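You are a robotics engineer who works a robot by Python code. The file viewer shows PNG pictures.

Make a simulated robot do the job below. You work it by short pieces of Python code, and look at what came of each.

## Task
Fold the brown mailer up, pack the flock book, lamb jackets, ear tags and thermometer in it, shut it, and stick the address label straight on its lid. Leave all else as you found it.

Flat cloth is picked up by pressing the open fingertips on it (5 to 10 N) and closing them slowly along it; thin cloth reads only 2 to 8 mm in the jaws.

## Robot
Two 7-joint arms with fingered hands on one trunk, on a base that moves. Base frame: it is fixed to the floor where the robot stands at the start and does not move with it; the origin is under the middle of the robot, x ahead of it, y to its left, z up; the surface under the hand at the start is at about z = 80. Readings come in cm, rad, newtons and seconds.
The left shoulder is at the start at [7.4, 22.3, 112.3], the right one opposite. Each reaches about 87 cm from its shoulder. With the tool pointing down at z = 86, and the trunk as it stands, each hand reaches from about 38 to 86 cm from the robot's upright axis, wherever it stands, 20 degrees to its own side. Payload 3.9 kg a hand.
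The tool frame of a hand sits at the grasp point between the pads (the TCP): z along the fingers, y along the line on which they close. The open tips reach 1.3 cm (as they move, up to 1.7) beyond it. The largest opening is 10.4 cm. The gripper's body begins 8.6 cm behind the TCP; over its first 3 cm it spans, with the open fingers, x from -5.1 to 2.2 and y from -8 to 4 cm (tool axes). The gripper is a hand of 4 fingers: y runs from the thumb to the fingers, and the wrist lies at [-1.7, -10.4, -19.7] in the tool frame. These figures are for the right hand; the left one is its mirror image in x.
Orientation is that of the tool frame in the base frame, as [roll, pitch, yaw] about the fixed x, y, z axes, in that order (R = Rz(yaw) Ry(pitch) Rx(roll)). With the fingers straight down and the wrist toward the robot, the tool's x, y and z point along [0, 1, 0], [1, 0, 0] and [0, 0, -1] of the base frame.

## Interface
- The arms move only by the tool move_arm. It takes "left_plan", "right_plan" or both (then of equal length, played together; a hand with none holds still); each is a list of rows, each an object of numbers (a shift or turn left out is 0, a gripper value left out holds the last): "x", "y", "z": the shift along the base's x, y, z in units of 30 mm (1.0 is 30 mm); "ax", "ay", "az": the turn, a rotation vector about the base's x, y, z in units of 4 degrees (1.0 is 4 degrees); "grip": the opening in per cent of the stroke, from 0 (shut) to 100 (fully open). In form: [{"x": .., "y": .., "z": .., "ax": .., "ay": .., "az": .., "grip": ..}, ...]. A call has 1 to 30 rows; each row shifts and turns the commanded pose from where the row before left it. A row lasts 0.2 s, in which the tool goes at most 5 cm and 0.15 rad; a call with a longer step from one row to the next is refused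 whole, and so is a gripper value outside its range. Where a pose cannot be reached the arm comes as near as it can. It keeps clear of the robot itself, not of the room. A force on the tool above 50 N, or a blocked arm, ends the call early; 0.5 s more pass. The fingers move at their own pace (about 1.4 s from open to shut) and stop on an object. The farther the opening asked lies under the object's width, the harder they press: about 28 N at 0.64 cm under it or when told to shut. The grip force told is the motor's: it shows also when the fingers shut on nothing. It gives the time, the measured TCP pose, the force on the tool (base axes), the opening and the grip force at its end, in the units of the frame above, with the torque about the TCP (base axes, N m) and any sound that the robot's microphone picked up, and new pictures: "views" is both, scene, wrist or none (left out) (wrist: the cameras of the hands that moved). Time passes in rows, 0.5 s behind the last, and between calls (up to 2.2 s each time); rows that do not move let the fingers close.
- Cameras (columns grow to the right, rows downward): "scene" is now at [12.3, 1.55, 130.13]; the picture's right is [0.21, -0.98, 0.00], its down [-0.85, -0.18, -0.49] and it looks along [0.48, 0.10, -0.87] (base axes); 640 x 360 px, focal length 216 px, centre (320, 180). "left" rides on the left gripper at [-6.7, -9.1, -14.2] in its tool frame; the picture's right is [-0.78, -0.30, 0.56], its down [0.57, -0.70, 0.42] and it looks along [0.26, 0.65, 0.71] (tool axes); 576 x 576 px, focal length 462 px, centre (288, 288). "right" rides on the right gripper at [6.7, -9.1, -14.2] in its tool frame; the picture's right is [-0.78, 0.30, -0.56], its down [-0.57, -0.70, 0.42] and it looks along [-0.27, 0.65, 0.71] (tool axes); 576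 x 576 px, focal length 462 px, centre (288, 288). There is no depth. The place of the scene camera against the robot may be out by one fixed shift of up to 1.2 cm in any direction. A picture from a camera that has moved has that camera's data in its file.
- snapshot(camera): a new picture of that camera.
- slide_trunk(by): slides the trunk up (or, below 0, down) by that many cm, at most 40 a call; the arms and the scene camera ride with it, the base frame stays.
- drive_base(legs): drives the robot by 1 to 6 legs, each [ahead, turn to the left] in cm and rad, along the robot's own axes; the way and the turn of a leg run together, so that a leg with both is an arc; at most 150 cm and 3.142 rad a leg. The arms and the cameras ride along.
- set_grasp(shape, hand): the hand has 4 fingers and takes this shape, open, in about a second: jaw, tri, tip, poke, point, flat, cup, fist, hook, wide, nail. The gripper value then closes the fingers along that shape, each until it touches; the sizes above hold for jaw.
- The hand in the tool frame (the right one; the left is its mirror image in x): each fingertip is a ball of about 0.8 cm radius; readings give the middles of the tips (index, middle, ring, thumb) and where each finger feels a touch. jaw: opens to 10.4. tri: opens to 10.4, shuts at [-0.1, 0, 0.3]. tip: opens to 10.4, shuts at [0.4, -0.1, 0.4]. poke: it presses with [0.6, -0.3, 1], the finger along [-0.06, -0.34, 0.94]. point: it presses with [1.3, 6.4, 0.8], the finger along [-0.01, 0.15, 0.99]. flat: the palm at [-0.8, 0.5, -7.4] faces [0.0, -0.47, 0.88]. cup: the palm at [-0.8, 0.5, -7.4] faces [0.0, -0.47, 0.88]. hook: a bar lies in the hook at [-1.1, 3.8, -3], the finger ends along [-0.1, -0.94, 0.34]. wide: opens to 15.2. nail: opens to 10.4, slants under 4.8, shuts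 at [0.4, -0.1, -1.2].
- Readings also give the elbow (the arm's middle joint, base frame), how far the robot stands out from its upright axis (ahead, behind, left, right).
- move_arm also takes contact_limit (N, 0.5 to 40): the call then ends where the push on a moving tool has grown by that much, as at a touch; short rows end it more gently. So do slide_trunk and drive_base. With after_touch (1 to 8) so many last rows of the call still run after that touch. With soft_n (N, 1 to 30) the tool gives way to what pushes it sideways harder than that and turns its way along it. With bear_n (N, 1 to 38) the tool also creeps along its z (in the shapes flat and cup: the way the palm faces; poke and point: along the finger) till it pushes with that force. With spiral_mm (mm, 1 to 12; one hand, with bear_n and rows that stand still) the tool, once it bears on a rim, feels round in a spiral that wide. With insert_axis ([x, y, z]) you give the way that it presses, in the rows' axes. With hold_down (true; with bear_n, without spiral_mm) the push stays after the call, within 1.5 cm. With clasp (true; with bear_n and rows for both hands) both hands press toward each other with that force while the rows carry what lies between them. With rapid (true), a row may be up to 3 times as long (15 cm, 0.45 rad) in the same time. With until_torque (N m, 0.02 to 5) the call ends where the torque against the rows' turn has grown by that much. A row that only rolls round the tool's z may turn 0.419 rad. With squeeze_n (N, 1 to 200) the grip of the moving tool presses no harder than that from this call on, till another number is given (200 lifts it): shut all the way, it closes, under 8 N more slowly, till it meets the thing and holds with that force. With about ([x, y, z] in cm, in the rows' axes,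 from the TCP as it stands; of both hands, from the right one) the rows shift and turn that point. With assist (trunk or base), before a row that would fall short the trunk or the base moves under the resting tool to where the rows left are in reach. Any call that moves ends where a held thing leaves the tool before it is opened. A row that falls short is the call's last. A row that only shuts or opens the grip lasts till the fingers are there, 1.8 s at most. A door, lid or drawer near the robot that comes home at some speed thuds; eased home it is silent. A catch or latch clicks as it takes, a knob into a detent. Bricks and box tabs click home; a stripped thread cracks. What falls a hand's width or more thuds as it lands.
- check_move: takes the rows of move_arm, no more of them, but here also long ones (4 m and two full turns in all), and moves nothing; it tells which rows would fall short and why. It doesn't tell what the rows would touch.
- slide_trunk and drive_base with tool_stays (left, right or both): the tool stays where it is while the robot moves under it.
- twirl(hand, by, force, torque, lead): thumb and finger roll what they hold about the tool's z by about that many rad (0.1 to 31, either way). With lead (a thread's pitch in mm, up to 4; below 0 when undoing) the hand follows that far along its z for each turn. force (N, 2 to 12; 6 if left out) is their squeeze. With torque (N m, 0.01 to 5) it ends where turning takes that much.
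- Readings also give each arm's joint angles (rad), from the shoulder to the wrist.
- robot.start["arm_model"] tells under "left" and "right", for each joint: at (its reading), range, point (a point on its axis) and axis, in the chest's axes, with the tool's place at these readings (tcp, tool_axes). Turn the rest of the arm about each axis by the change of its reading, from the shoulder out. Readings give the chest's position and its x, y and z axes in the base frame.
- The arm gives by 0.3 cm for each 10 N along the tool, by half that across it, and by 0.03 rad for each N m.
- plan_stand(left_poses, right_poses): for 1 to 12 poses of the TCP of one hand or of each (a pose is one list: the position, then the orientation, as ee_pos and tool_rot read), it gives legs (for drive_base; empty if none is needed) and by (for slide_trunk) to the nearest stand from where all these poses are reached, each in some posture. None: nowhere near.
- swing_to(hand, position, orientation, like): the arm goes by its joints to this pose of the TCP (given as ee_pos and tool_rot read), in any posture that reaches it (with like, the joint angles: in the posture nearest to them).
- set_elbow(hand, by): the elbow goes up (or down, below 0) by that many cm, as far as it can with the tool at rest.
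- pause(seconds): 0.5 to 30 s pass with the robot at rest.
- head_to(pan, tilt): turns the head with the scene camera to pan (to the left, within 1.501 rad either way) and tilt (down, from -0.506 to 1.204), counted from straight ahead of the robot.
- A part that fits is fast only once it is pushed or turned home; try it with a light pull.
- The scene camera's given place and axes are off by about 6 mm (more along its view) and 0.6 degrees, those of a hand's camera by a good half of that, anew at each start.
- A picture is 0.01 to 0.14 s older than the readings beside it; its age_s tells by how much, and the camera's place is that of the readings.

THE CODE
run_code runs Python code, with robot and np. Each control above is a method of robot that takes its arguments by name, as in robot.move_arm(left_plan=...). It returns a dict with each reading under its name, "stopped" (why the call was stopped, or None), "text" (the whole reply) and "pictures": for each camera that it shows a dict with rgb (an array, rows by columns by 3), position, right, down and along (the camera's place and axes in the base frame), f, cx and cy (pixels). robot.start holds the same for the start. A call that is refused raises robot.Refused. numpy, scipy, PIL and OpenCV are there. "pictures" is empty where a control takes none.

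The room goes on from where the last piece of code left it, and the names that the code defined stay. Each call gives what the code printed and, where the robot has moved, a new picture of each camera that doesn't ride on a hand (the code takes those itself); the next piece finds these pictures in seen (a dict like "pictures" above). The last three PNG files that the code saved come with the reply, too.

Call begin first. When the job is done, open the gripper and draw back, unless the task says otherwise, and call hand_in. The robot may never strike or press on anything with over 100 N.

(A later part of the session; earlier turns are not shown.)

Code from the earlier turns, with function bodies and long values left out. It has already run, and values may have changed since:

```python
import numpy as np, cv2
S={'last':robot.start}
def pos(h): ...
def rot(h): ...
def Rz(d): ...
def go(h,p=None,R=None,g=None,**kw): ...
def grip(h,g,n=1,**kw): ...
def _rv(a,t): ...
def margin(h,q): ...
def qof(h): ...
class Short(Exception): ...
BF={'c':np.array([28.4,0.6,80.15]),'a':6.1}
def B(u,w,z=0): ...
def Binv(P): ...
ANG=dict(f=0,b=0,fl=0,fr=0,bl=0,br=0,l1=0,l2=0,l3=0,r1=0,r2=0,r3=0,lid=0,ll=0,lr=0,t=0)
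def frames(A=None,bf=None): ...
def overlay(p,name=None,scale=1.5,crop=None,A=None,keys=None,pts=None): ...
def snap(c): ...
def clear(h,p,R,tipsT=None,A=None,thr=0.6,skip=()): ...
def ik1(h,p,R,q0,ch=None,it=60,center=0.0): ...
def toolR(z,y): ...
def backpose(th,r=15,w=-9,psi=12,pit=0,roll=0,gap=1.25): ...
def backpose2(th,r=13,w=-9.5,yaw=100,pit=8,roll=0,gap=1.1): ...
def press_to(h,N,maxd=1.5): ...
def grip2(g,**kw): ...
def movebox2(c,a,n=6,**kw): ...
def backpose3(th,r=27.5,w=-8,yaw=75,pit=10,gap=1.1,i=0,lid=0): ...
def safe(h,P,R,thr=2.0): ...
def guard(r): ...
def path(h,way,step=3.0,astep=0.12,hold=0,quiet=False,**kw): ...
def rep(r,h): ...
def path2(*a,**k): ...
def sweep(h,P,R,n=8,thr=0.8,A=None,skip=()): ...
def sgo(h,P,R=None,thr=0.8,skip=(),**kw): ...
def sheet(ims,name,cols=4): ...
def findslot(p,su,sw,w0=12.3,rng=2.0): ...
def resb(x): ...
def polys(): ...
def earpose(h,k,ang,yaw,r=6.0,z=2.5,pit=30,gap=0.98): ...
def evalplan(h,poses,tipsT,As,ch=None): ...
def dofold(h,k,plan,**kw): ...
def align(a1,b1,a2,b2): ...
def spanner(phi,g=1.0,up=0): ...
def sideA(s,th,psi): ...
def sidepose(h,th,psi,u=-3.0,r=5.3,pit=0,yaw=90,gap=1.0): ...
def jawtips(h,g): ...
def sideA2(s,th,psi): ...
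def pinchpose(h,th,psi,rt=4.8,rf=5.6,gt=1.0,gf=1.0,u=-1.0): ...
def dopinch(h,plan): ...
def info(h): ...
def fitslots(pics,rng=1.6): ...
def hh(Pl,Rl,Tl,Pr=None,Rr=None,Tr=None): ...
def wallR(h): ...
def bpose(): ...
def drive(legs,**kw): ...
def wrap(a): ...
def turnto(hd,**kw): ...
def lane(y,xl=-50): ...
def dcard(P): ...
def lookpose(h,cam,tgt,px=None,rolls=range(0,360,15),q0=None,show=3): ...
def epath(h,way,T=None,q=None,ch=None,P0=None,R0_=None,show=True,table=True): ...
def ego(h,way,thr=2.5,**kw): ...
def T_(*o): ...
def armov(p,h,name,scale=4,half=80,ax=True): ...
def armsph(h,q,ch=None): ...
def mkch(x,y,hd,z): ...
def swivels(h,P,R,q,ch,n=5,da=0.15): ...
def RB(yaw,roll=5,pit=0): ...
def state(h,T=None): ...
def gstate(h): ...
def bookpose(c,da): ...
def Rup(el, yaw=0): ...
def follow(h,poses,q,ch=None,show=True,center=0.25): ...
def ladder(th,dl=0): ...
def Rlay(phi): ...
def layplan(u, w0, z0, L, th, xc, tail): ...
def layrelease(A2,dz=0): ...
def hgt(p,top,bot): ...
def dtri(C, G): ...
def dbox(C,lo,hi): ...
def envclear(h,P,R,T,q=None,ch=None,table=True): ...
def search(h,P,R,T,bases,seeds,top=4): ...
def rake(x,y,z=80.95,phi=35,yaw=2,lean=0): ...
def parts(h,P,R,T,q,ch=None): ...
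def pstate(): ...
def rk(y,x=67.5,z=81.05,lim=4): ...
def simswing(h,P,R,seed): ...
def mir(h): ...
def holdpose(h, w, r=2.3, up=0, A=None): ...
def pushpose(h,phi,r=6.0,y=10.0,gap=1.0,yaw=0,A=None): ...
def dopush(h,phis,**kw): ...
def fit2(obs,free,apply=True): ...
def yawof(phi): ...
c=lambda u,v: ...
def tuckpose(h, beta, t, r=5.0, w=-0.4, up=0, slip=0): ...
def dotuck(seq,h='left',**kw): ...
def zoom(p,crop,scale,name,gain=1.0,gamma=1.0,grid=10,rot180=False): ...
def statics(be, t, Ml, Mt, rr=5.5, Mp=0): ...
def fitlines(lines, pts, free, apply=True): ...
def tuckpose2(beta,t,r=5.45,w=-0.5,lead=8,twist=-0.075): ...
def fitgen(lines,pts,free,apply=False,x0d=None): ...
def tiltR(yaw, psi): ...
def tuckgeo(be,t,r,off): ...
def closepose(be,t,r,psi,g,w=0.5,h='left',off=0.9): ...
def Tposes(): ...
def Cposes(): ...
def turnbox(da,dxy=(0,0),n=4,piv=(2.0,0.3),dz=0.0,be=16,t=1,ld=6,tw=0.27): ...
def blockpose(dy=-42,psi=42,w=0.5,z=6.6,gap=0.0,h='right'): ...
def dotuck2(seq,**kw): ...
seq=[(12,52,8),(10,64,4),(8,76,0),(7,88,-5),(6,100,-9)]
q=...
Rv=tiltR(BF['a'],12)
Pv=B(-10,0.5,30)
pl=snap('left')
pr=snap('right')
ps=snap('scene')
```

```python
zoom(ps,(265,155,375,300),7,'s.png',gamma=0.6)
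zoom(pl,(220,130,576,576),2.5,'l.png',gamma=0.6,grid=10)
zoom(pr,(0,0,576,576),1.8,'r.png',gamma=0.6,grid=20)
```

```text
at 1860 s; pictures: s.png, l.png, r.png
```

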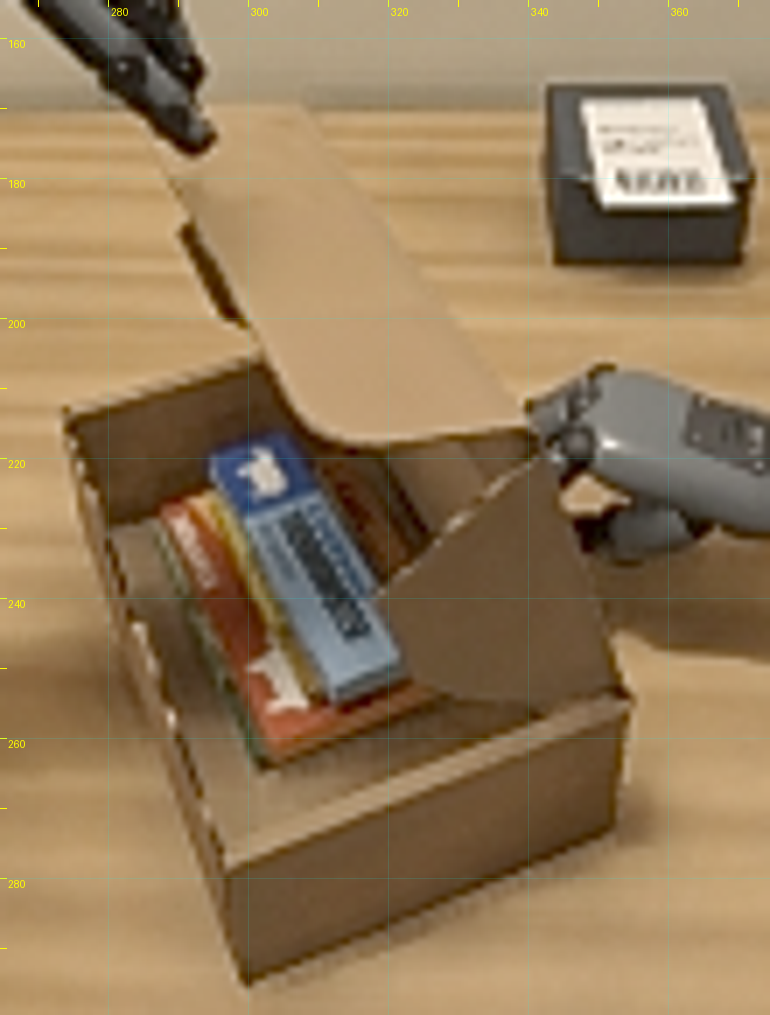

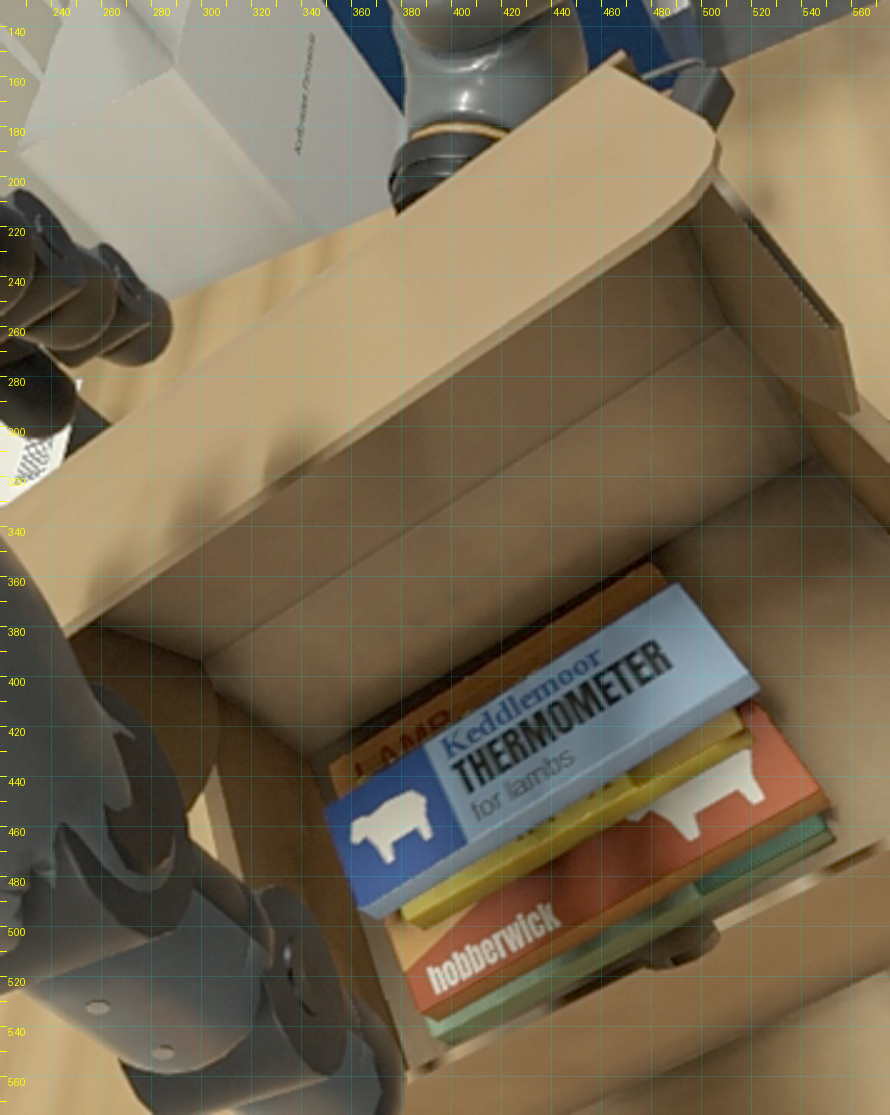

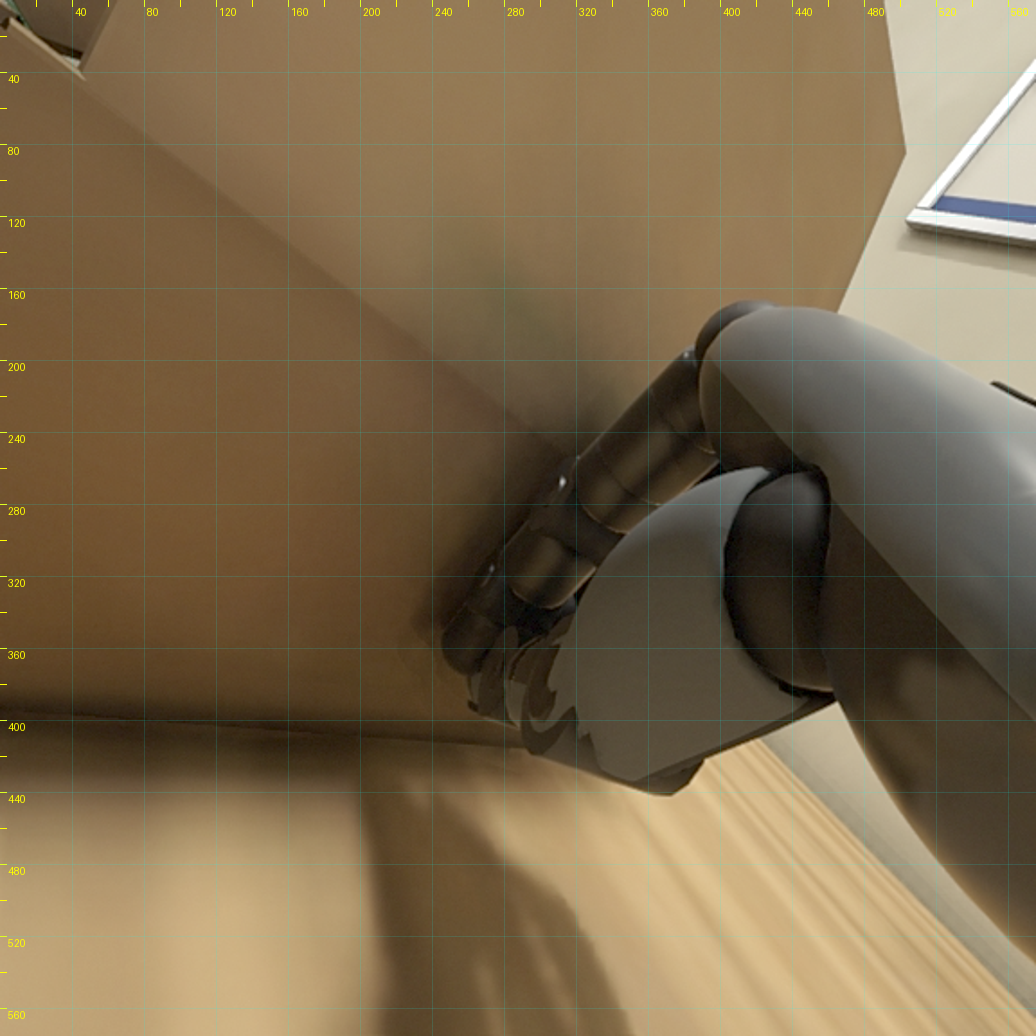

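```python
obs=[(ps,299.7,295.3,'r1',(-0.1,-8.15,-0.15)),(ps,352.3,273,'r1',(-0.1,8.15,-0.15)),(ps,354.7,255.3,'r1',(8.4,8.15,-0.15)),(ps,296.5,279,'r1',(8.4,-8.15,-0.15)),
(ps,273.7,212.7,'l1',(8.4,8.15,-0.15)),(ps,341.3,215.7,'lid',(15.85,-11.7,-0.1)),(pl,468.5,150,'lid',(15.85,-11.7,-0.1)),(pr,503,85,'lid',(15.85,11.6,-0.15))]
L=[(pr,[(0,394),(280,414)],'b',(-0.1,-8,-0.15),(-0.1,8,-0.15)),(pr,[(465,172)],'lid',(1,11.7,-0.15),(10,11.7,-0.15)),
(pl,[(250,377),(486,214)],'t',(7.7,-5,-0.15),(7.7,5,-0.15)),(pl,[(266,299),(440,170)],'t',(0,-5,-0.15),(0,5,-0.15)),
(pl,[(300,394),(510,260)],'b',(8.3,-5,0.15),(8.3,5,0.15)),(pl,[(575,469),(384,562)],'f',(8.3,-5,-0.15),(8.3,5,-0.15)),(pl,[(575,517),(440,575)],'f',(-0.15,-5,-0.15),(-0.15,5,-0.15))]
fitgen(L,obs,['cx','cy','a','lid','t','f'],apply=False)
fitgen(L,obs,['cx','cy','a','lid','t'],apply=True)
overlay(pr,'r.png',scale=1.5); overlay(pl,'l.png',scale=2.5,crop=(220,130,576,576)); overlay(ps,'s.png',scale=7,crop=(245,150,395,300))
```

```text
{'cx': 34.35, 'cy': -2.49, 'a': -66.92, 'lid': 17.4, 't': 59.66, 'f': 88.49} res [-0.8  1.8 -0.6  2.1 -0.4  2.   0.4  0.6 -0.7  0.1 -0.9  1.7 -0.6  2.6  2.9 -2.8 -3.6 -3.4 -1.8 -0.2  0.1  1.4  1.6  4.3  2.8  0.3 -0.4 -0.4 -4.2]
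{'cx': 34.35, 'cy': -2.47, 'a': -66.9, 'lid': 17.33, 't': 59.75} res [-0.9  1.9 -0.7  2.1 -0.5  2.   0.3  0.6 -0.8  0.1 -0.9  1.6 -0.6  2.5  2.8 -2.9 -3.1 -3.2 -1.7 -0.1  0.1  1.4  1.5  4.4  2.9  1.3  0.4 -0.7 -4.6]
at 1860 s; pictures: r.png, l.png, s.png
```

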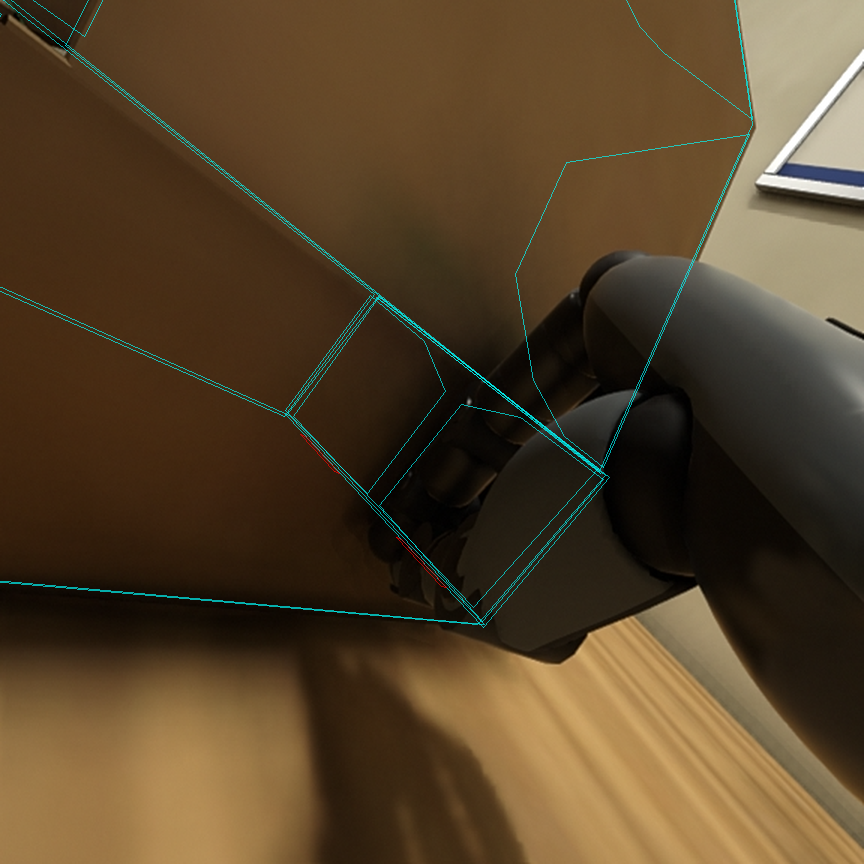

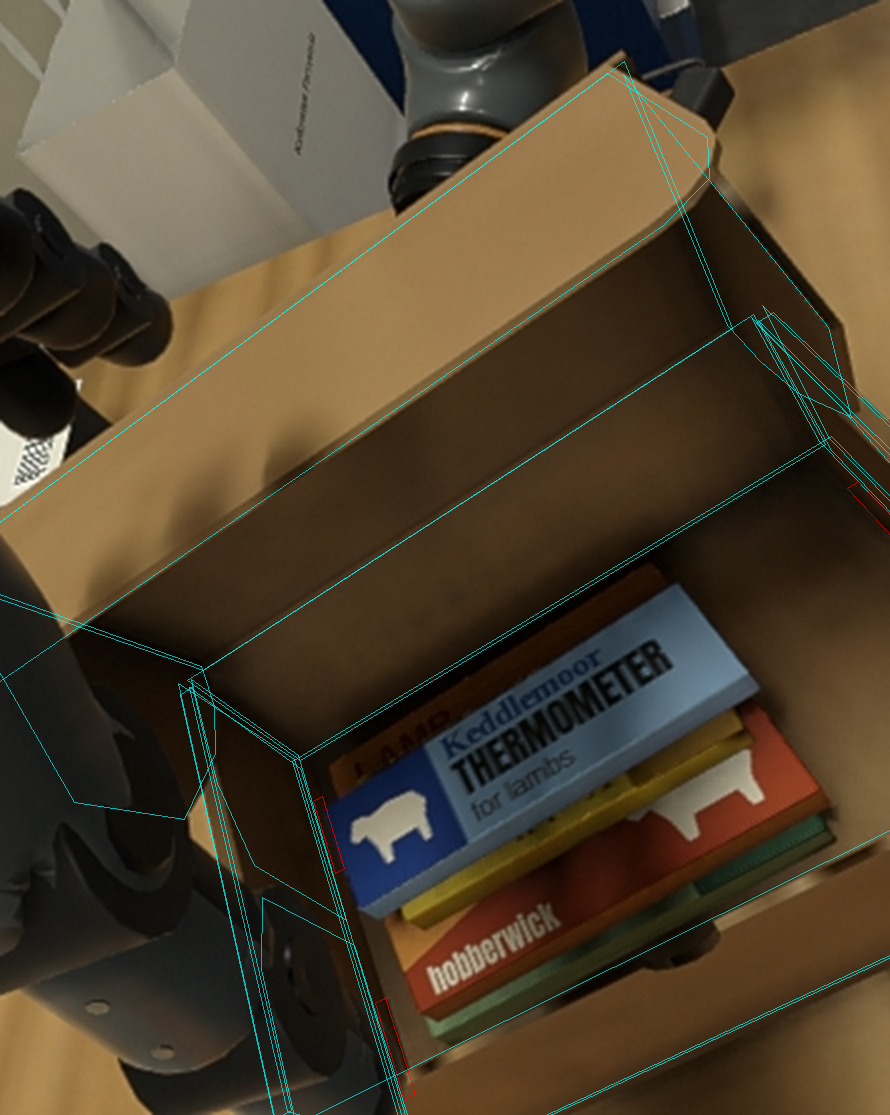

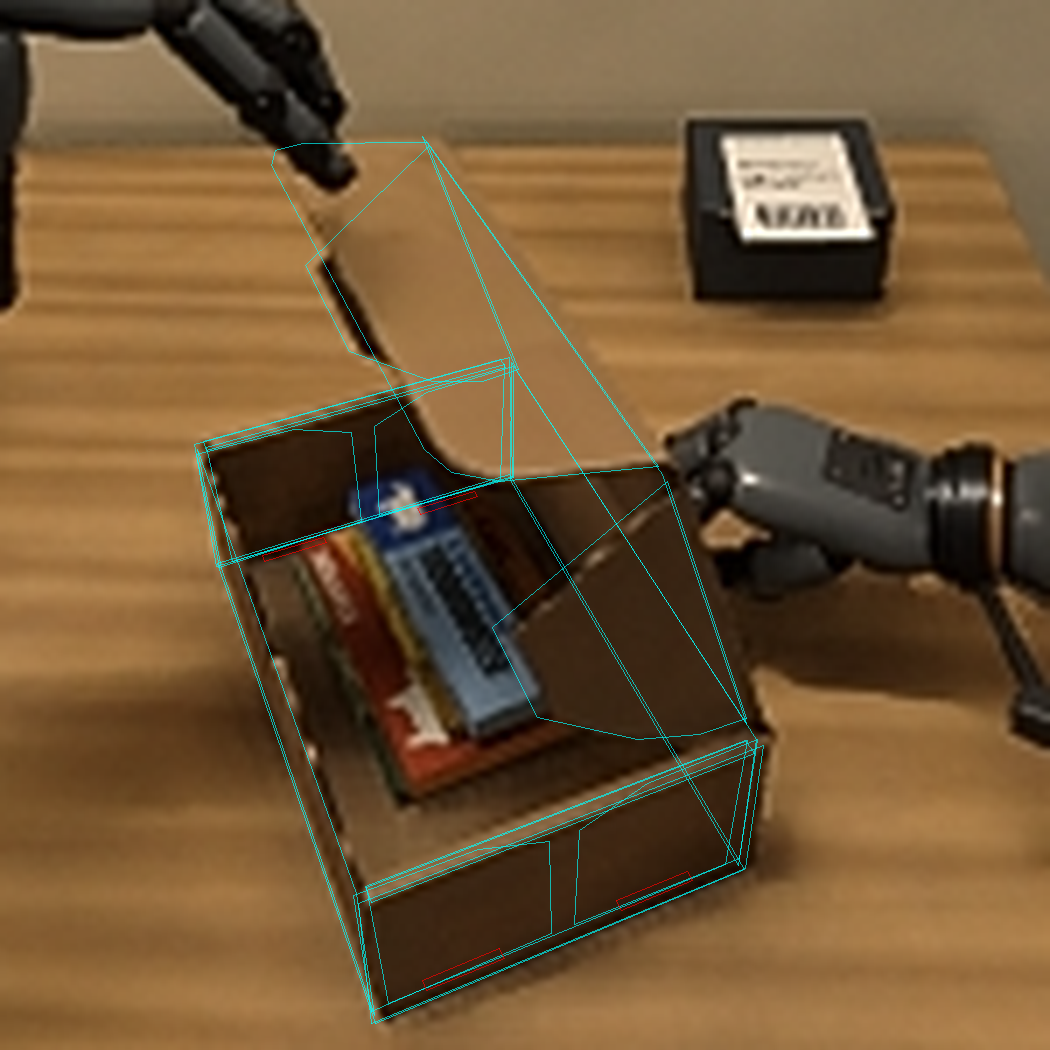

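```python
BF['c'][:2]=[34.45,-2.9]
G=60
def fingergap(P,R,be,T=None):
    T=jawtips('left',G) if T is None else np.array(T);b=np.radians(be);n=np.array([np.cos(b),np.sin(b)]);d=np.array([-np.sin(b),np.cos(b)]);o=[]
    for i in range(3):
        c=Binv(P+R@T[i])[[0,2]]-np.array([8.29,8.3]);o.append((c@n-0.95,15.85-c@d))
    return min(o)
from scipy.optimize import brentq
def cpose(be,t,gap,psi0=-5,r0=5.9,off=0.95,psimin=-5):
    def mk(ps_):
        rel=(be+t-90-ps_)-(76-90-psi0);r=r0-0.8*np.radians(rel)
        return closepose(be,t,r,ps_,G,off=off),r
    f=lambda ps_:fingergap(*mk(ps_)[0],be)[0]-gap
    ps_=psimin if f(psimin)>0 else brentq(f,psimin,70)
    (P,R),r=mk(ps_);return P,R,ps_,r
CP=[(16.3,60,1),(24,63,1),(32,67,1),(40,72,1),(46,80,1),(50,89,0.9),(53,97,0.8),(56,103,0.6),(59,107,0.4),(63,107,0.1),(67,106,0),(70,105,0)]
q=qof('left')
for be,t,gp in CP:
    P,R,ps_,r=cpose(be,t,gp);q,e=ik1('left',P,R,q)
    print((be,t),'psi %.0f r %.2f'%(ps_,r),np.round(fingergap(P,R,be),1),'tip',np.round(tuckgeo(be,t,7.7,0.15),2),'th',np.round(tuckgeo(be,t,r,0.95),2),'mg %.2f'%margin('left',q),clear('left',P,R,jawtips('left',G),A={'lid':be+1,'t':t},thr=0.5),hh(P,R,jawtips('left',G))[0])
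```

```text
(16.3, 60) psi -5 r 5.90 [ 1.7 -0.8] tip [-3.6  25.48] th [-1.66 25.83] mg 0.75 thT/t:-0.1 12.5
(24, 63) psi -5 r 5.75 [1.2 0.5] tip [-5.84 23.33] th [-3.85 24.03] mg 0.77 thT/t:-0.1 11.8
Traceback (most recent call last):
  File "code248", line 19, in <module>
    P,R,ps_,r=cpose(be,t,gp);q,e=ik1('left',P,R,q)
              ~~~~~^^^^^^^^^
  File "code248", line 14, in cpose
    ps_=psimin if f(psimin)>0 else brentq(f,psimin,70)
                                   ~~~~~~^^^^^^^^^^^^^
ValueError: f(a) and f(b) must have different signs
at 1860 s; pictures: none, as the robot has not moved
```

```python
def cpose(be,t,gap,psi0=-5,r0=5.9,off=0.95,psimin=-5):
    def mk(ps_):
        rel=(be+t-90-ps_)-(76-90-psi0);r=r0-0.8*np.radians(rel)
        return closepose(be,t,r,ps_,G,off=off),r
    grid=np.arange(psimin,50,0.5);g=np.array([fingergap(*mk(a)[0],be)[0] for a in grid])
    ok=np.where(g>=gap)[0];ps_=grid[ok[0]] if len(ok) else grid[g.argmax()]
    (P,R),r=mk(ps_);return P,R,ps_,r
q=qof('left')
for be,t,gp in CP:
    P,R,ps_,r=cpose(be,t,gp);q,e=ik1('left',P,R,q)
    print((be,t),'psi %.0f r %.2f'%(ps_,r),np.round(fingergap(P,R,be),1),'tip',np.round(tuckgeo(be,t,7.7,0.15),2),'th',np.round(tuckgeo(be,t,r,0.95),2),'mg %.2f'%margin('left',q),clear('left',P,R,jawtips('left',G),A={'lid':be+1,'t':t},thr=0.5),hh(P,R,jawtips('left',G))[0])
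```

```text
(16.3, 60) psi -5 r 5.90 [ 1.7 -0.8] tip [-3.6  25.48] th [-1.66 25.83] mg 0.75 thT/t:-0.1 12.5
(24, 63) psi -5 r 5.75 [1.2 0.5] tip [-5.84 23.33] th [-3.85 24.03] mg 0.77 thT/t:-0.1 11.8
(32, 67) psi 4 r 5.70 [1.  0.8] tip [-7.74 20.69] th [-5.89 21.79] mg 0.75 thT/t:-0.1 12.1
(40, 72) psi 15 r 5.68 [1.  0.8] tip [-9.09 17.7 ] th [-7.52 19.2 ] mg 0.64 thT/t:-0.1 12.6
(46, 80) psi 26 r 5.63 [1.  0.9] tip [-9.43 14.91] th [-8.23 16.77] mg 0.61 thT/t:-0.1 12.9
(50, 89) psi 30 r 5.52 [0.9 1.7] tip [-9.02 12.78] th [-8.19 14.95] mg 0.62 thT/t:-0.1 12.4
(53, 97) psi 30 r 5.36 [0.8 2.9] tip [-8.35 11.25] th [-7.87 13.68] mg 0.64 thT/t:-0.1 11.5
(56, 103) psi 28 r 5.19 [0.6 4.1] tip [-7.75 10.03] th [-7.6  12.65] mg 0.66 thT/t:-0.1 10.3
(59, 107) psi 26 r 5.07 [0.4 5. ] tip [-7.3   9.03] th [-7.44 11.77] mg 0.67 thT/t:-0.1 idxT/lid:0.4 midT/lid:0.4 9.4
(63, 107) psi 26 r 5.01 [0.1 5.5] tip [-7.32  7.94] th [-7.64 10.72] mg 0.68 thT/t:-0.1 idxT/lid:0.1 midT/lid:0.1 ringT/lid:0.3 9.0
(67, 106) psi 28 r 5.01 [0.  5.5] tip [-7.39  6.87] th [-7.85  9.63] mg 0.69 thT/t:-0.1 idxT/lid:-0.0 midT/lid:-0.0 ringT/lid:0.2 thT/f:0.4 9.0
(70, 105) psi 32 r 5.03 [0.  5.4] tip [-7.42  6.06] th [-7.99  8.8 ] mg 0.71 thT/f:-0.5 thT/t:-0.1 idxT/lid:-0.0 midT/lid:-0.0 ringT/lid:0.2 9.1
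at 1860 s; pictures: none, as the robot has not moved
```

```python
def doclose(seq,dc=(0,0),**kw):
    for be,t,gp in seq:
        P,R,ps_,r_=cpose(be,t,gp,**kw);P=P+Rz(BF['a'])@np.array([dc[0],0,dc[1]]);go('left',P,R,step=0.5,astep=0.05,hold=3,quiet=True);r=S['last'];Rb=Rz(BF['a'])
        T=np.array(r['left_fingertips']);th=Binv(pos('left')+rot('left')@T[3])
        print((be,t),'th',np.round(th,2),'want',np.round(tuckgeo(be,t,r_,0.95),2),'FL',np.round(np.array(r['left_mean force'])@Rb,1),'FR',np.round(np.array(r.get('right_mean force',r['right_contact_force']))@Rb,1),'touch',[x is not None for x in (r.get('left_touch') or [])],r['left_opening'],r['stopped'],[l for l in r['text'].split('\n') if 'heard' in l]); ANG.update(lid=be+1,t=t)
        if np.linalg.norm(r['left_mean force'])>12: print('force high');break
P,R,_,_=cpose(16.3,60,1)
go('left',P+[0,0,4],R,g=G,step=1.5,hold=4,quiet=True)
go('left',P+[0,0,0.5],R,step=0.8,hold=2,quiet=True)
doclose(CP[:5])
pl=snap('left');pr=snap('right');ps=snap('scene')
overlay(pr,'r.png',scale=1.5); overlay(pl,'l.png',scale=2); overlay(ps,'s.png',scale=6,crop=(225,150,395,300))
```

```text
(16.3, 60) th [-1.68  0.65 25.95] want [-1.66 25.83] FL [ 0.1 -0.1  0.4] FR [ 0.3  0.4 -0.2] touch [] 6.35 None []
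(24, 63) th [-4.05  0.52 23.99] want [-3.85 24.03] FL [ 0.2 -0.1  0.6] FR [ 0.3 -0.3 -0.2] touch [False, False, False, True] 6.38 None []
(32, 67) th [-5.75  0.54 21.72] want [-5.89 21.79] FL [-0.1 -0.4  0.8] FR [ 0.1  0.1 -0.2] touch [False, False, False, True] 6.16 None []
(40, 72) th [-7.52  0.61 18.99] want [-7.52 19.2 ] FL [-0.2  0.4  1.4] FR [-0.1  0.  -0.1] touch [False, False, False, True] 6.26 None []
(46, 80) th [-8.26  0.47 16.67] want [-8.23 16.77] FL [-1.  -0.2  1.4] FR [0.1 0.1 0.3] touch [False, False, False, True] 6.19 None []
at 1872 s; pictures: scene, r.png, l.png, s.png
```

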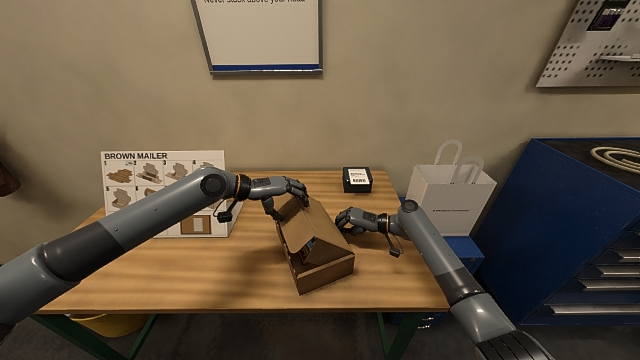

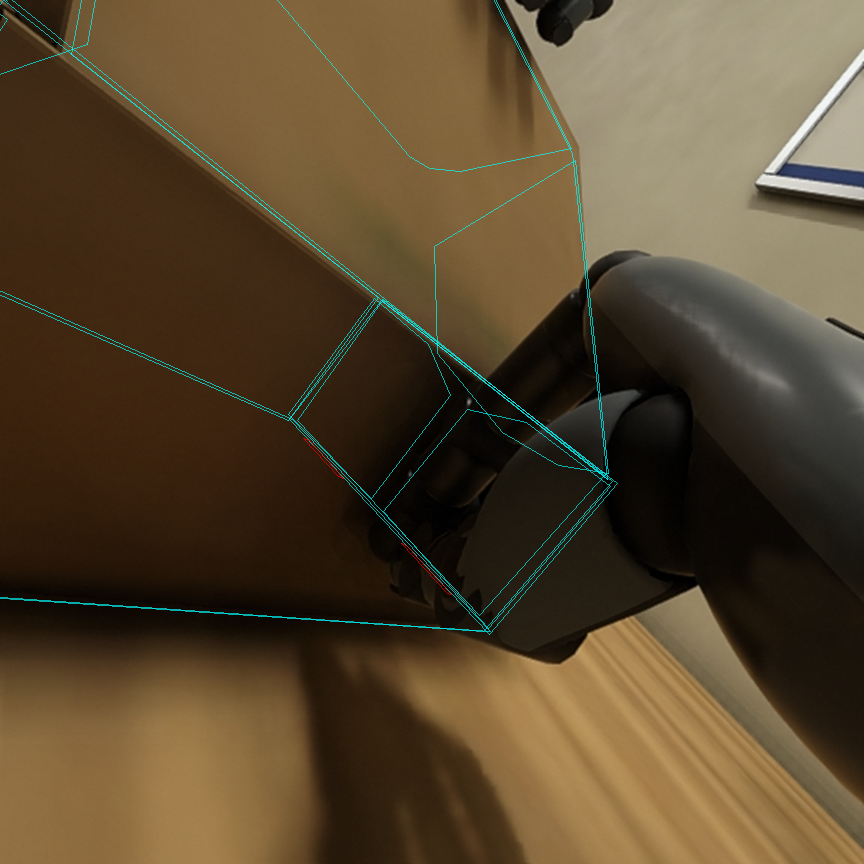

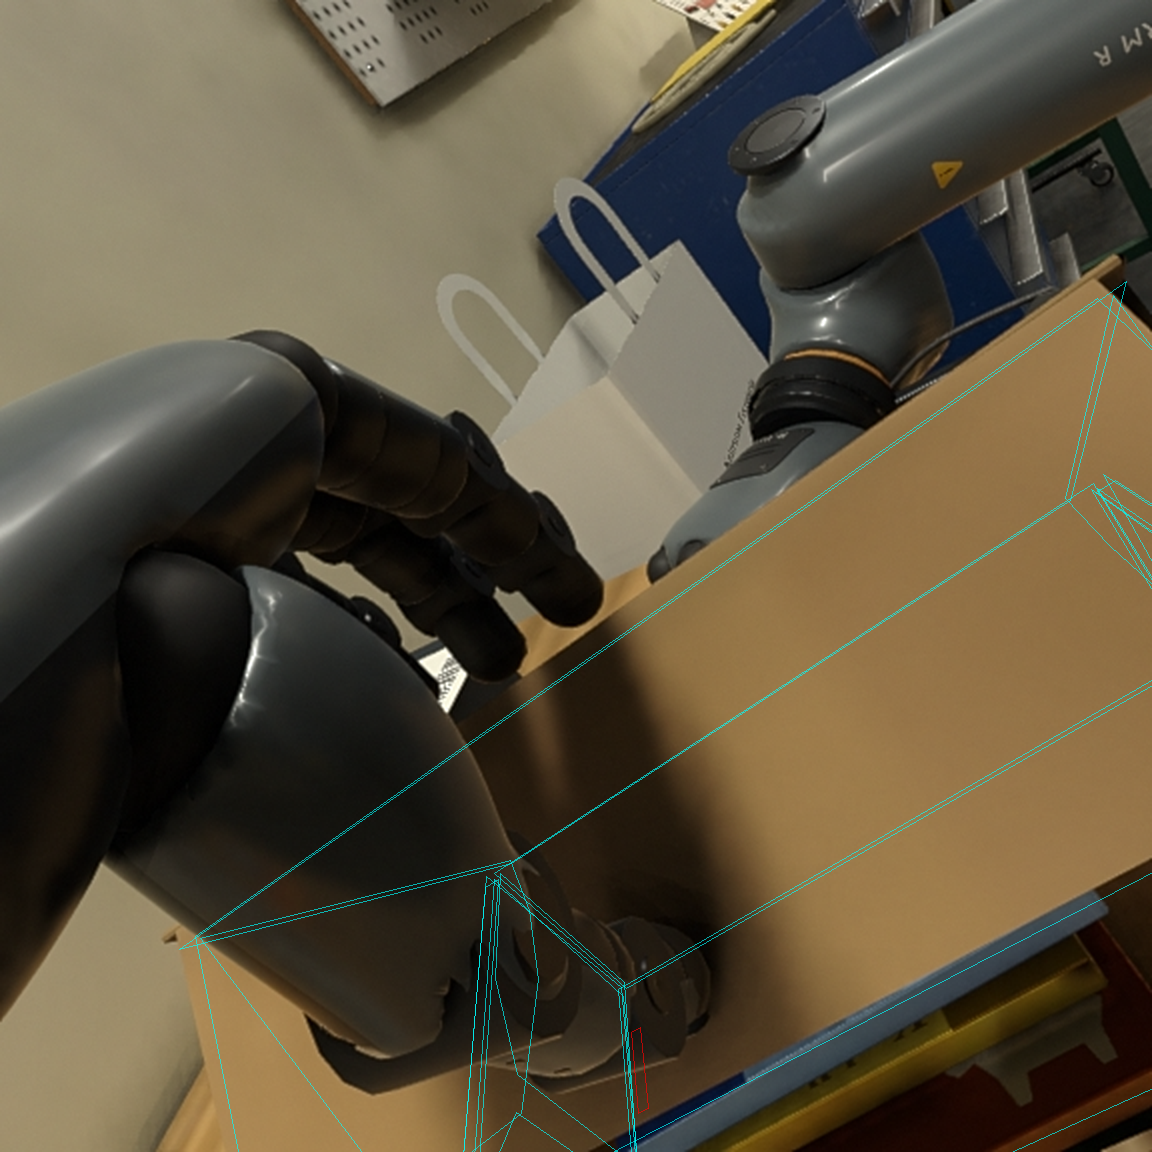

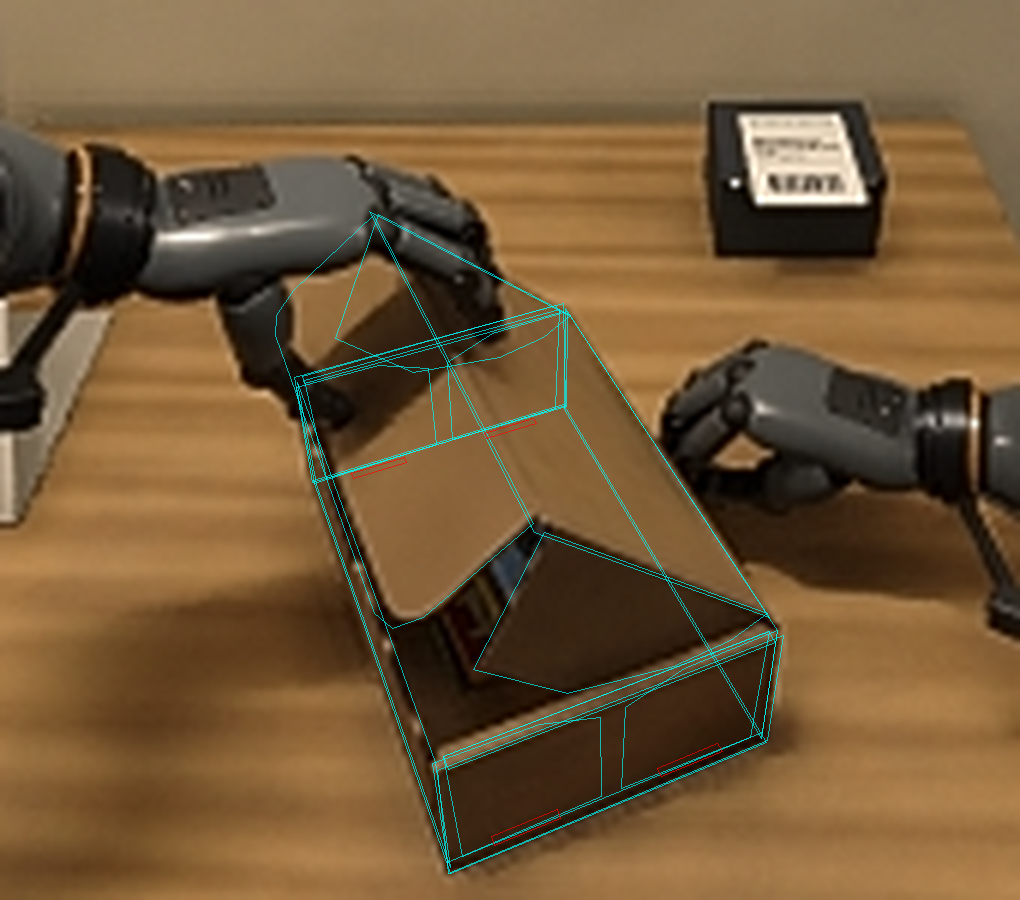

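```python
doclose(CP[5:8],psimin=28)
pl=snap('left');pr=snap('right');ps=snap('scene')
overlay(pr,'r.png',scale=1.5); overlay(pl,'l.png',scale=2); overlay(ps,'s.png',scale=8,crop=(255,175,375,300))
```

```text
(50, 89) th [-8.35  0.65 14.85] want [-8.19 14.95] FL [-2.1 -0.4  1.8] FR [ 0.  -0.1 -0.1] touch [False, False, False, True] 6.51 None []
(53, 97) th [-7.92  0.38 13.41] want [-7.87 13.68] FL [-2.   0.3  2.1] FR [-0.3  0.4  0.1] touch [False, False, False, True] 6.37 None []
(56, 103) th [-7.34  0.34 12.69] want [-7.6  12.65] FL [-2.8 -0.9  2. ] FR [ 0.7  0.4 -0.4] touch [False, False, False, True] 6.32 None []
at 1877 s; pictures: scene, r.png, l.png, s.png
```

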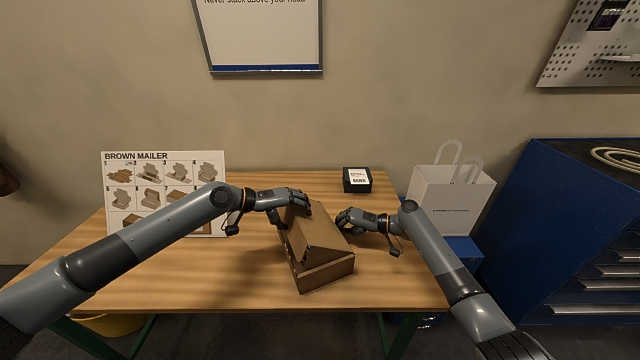

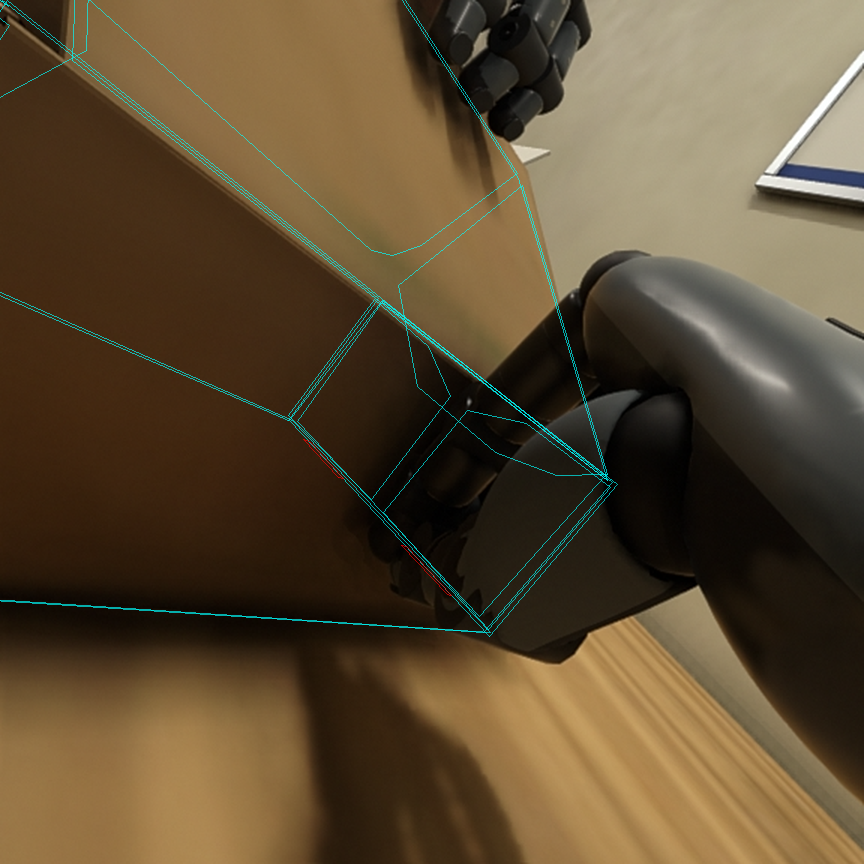

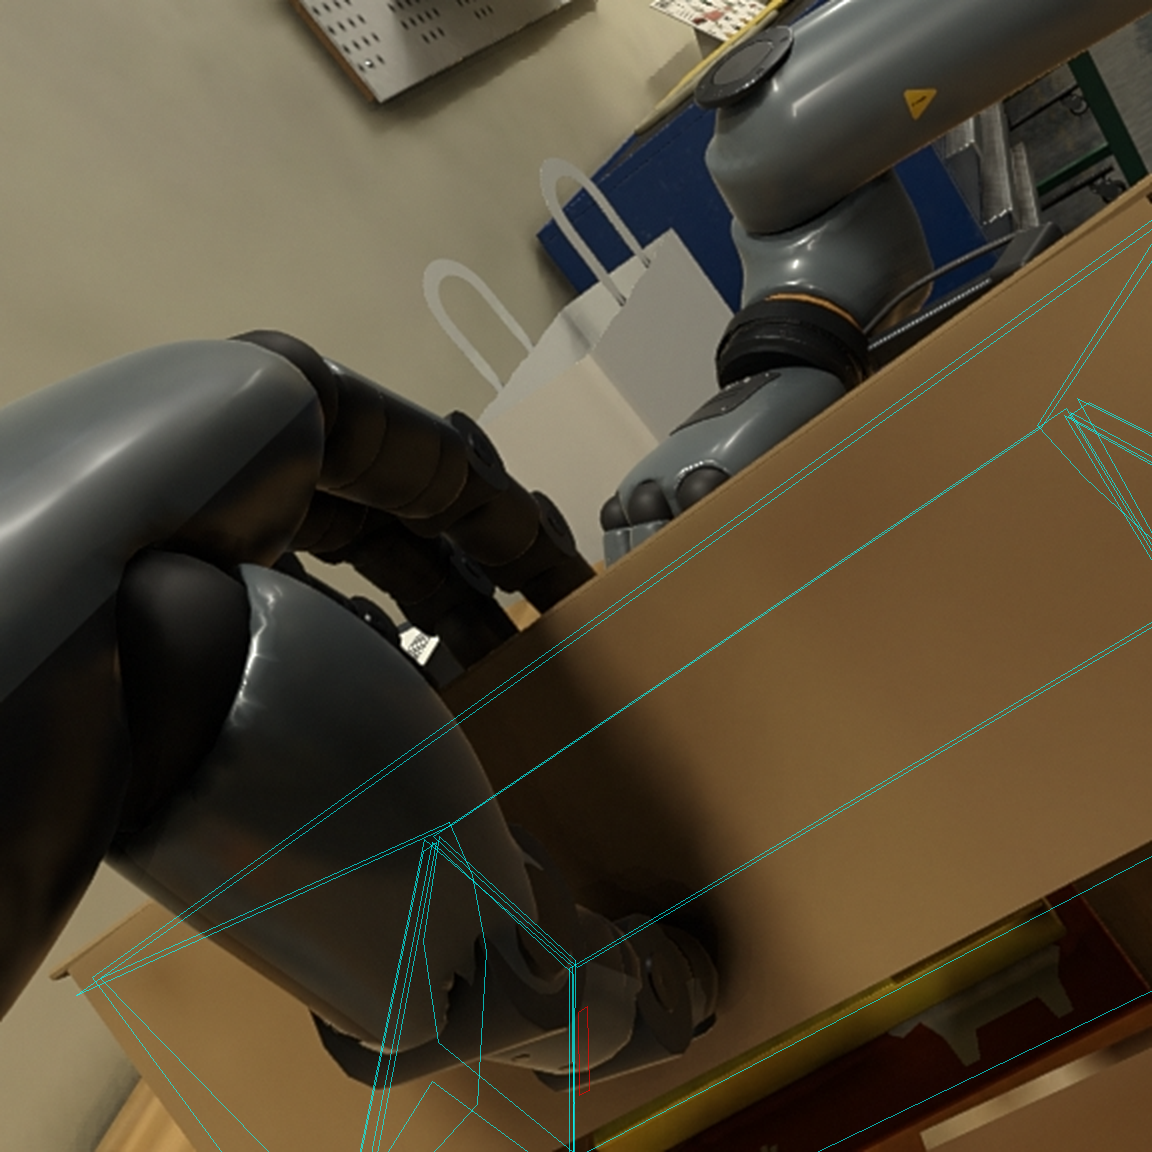

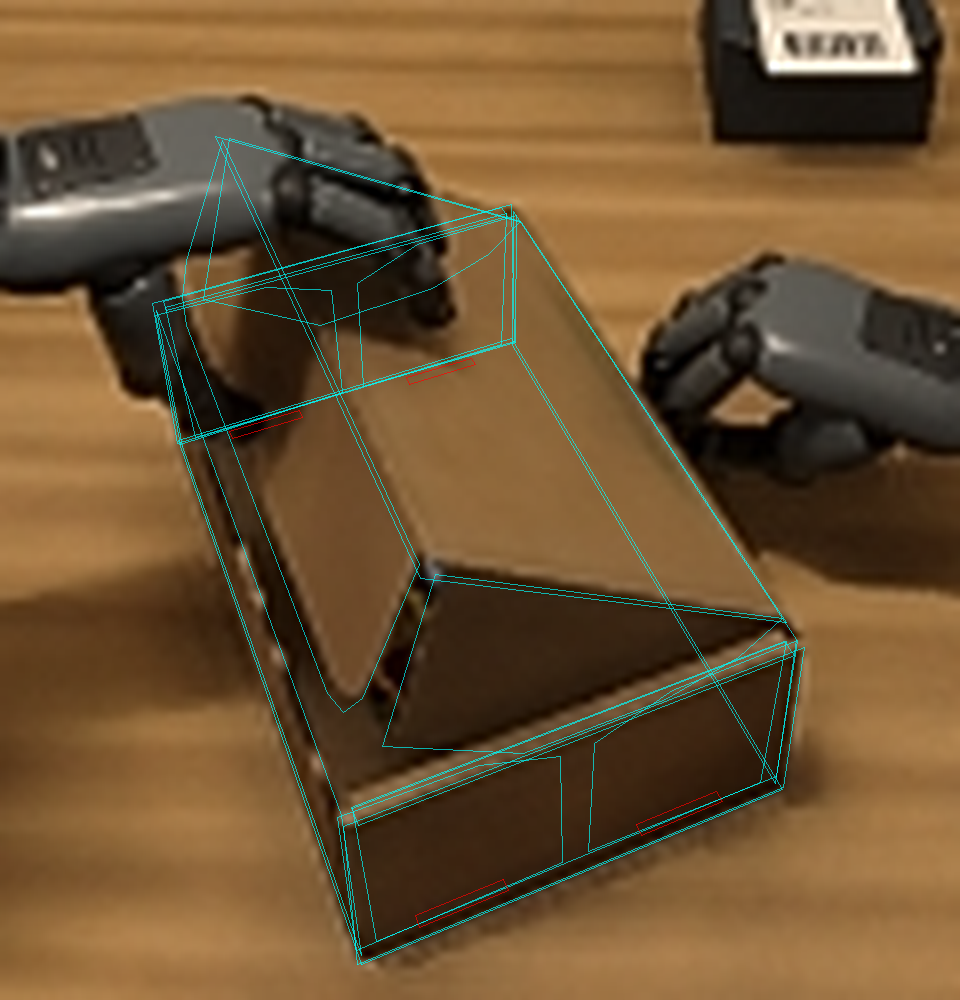

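```python
obs=[(pr,351.5,109,'lid',(15.85,11.6,-0.15)),(pl,25.5,488,'lid',(15.85,11.7,-0.1)),(ps,255+421/8-0.5,175+556/8-0.5,'lid',(15.85,-11.7,-0.1))]
L=[(pl,[(300,569),(575,421)],'t',(7.7,-5,-0.15),(7.7,5,-0.15)),(pl,[(250,322),(570,93)],'lid',(15.85,-5,-0.15),(15.85,5,-0.15)),(pl,[(462,570),(575,521)],'f',(8.3,-5,-0.15),(8.3,5,-0.15))]
fitgen(L,obs,['lid','t'],apply=True)
fitgen(L,obs,['lid','t','cy','a'],apply=False)
print(tuckgeo(ANG['lid']-1,ANG['t'],7.7,0.15))
M=frames()['t'];T=np.array(S['last']['left_fingertips']);print((pos('left')+rot('left')@T[3]-M[:3,3])@M[:3,:3],fingergap(pos('left'),rot('left'),ANG['lid']-1,T))
zoom(pl,(280,380,576,576),3.5,'l.png',gamma=0.6,grid=10)
```

```text
{'lid': 55.63, 't': 102.87} res [ 1.7  5.3  7.4 -3.5  1.6  1.5 -1.5  1.3  2.  -1.6  9.9 14.2]
{'lid': 55.08, 't': 105.4, 'cy': -2.52, 'a': -66.98} res [ 1.2  3.9 -0.7  1.5  0.3  1.  -1.7  1.5  1.4 -2.2 -1.4  1.9]
[-7.72 10.42]
[ 5.45  0.34 -0.67] (np.float64(0.5698257425055953), np.float64(4.249662252558252))
at 1877 s; pictures: l.png
```

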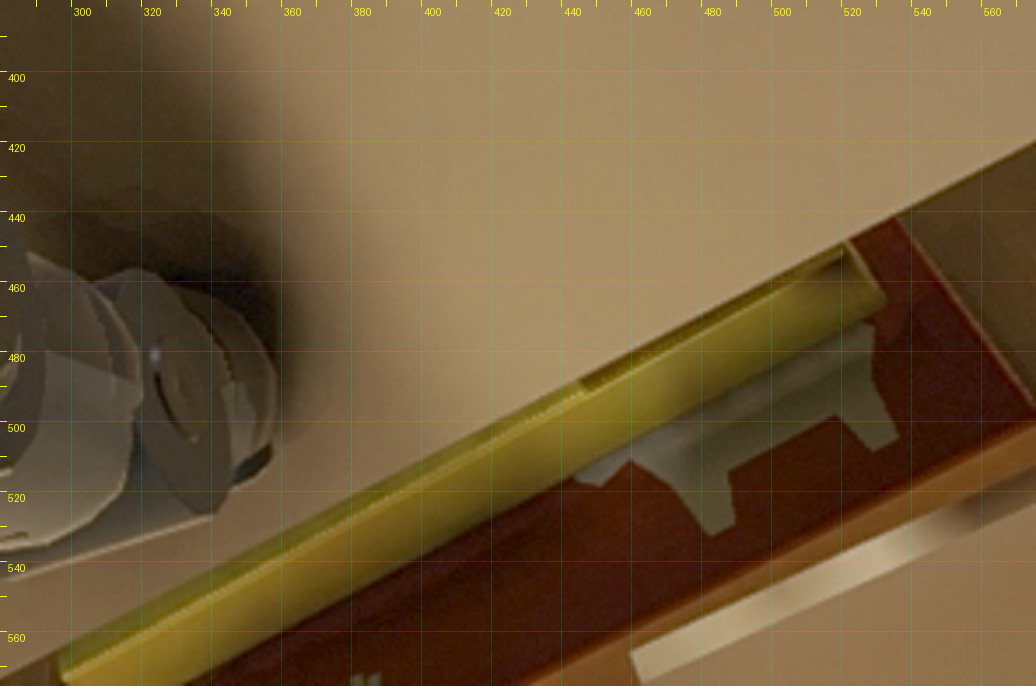

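```python
fitgen(L,obs,['lid','t','cy','a'],apply=True)
def abouthinge(d,n=1,h='left',push=0.0,keep=0.0):
    ax=Rz(BF['a'])[:,1];Hn=B(8.29,0,8.3);P0=pos(h);R0_=rot(h)
    for s in np.linspace(0,1,n+1)[1:]:
        Q=_rv(ax,np.radians(-d*s));P=Hn+Q@(P0-Hn);go(h,P,Q@R0_,step=0.3,astep=0.03,hold=3,quiet=True);r=S['last'];Rb=Rz(BF['a'])
        T=np.array(r['left_fingertips']);th=Binv(pos('left')+rot('left')@T[3]);ANG['lid']+=d/n
        print('lid %.1f'%ANG['lid'],'th',np.round(th,2),'FL',np.round(np.array(r['left_mean force'])@Rb,1),'FR',np.round(np.array(r.get('right_mean force',r['right_contact_force']))@Rb,1),'touch',[x is not None for x in (r.get('left_touch') or [])],r['stopped'],[l for l in r['text'].split('\n') if 'heard' in l])
        if np.linalg.norm(r['left_mean force'])>7: print('force high');break
abouthinge(10,n=4)
pl=snap('left');pr=snap('right');ps=snap('scene')
overlay(pr,'r.png',scale=1.5); overlay(pl,'l.png',scale=2); zoom(ps,(255,175,375,300),8,'s.png',gamma=0.7,grid=0)
```

```text
{'lid': 55.08, 't': 105.4, 'cy': -2.52, 'a': -66.98} res [ 1.2  3.9 -0.7  1.5  0.3  1.  -1.7  1.5  1.4 -2.2 -1.4  1.9]
lid 57.6 th [-7.2   0.53 12.03] FL [-2.5 -0.8  1.9] FR [ 0.7 -0.1  0. ] touch [False, False, False, True] None []
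lid 60.1 th [-7.46  0.4  11.39] FL [-2.4  0.5  2. ] FR [ 0.6 -0.3 -0.1] touch [False, False, False, True] None []
lid 62.6 th [-7.41  0.39 10.58] FL [-2.6  0.7  1.4] FR [ 0.7  0.1 -0.2] touch [False, False, False, True] None []
lid 65.1 th [-7.63  0.38 10.09] FL [-2.   0.6  1.2] FR [ 0.7  0.3 -0.1] touch [False, False, False, True] None []
at 1882 s; pictures: scene, r.png, l.png, s.png
```

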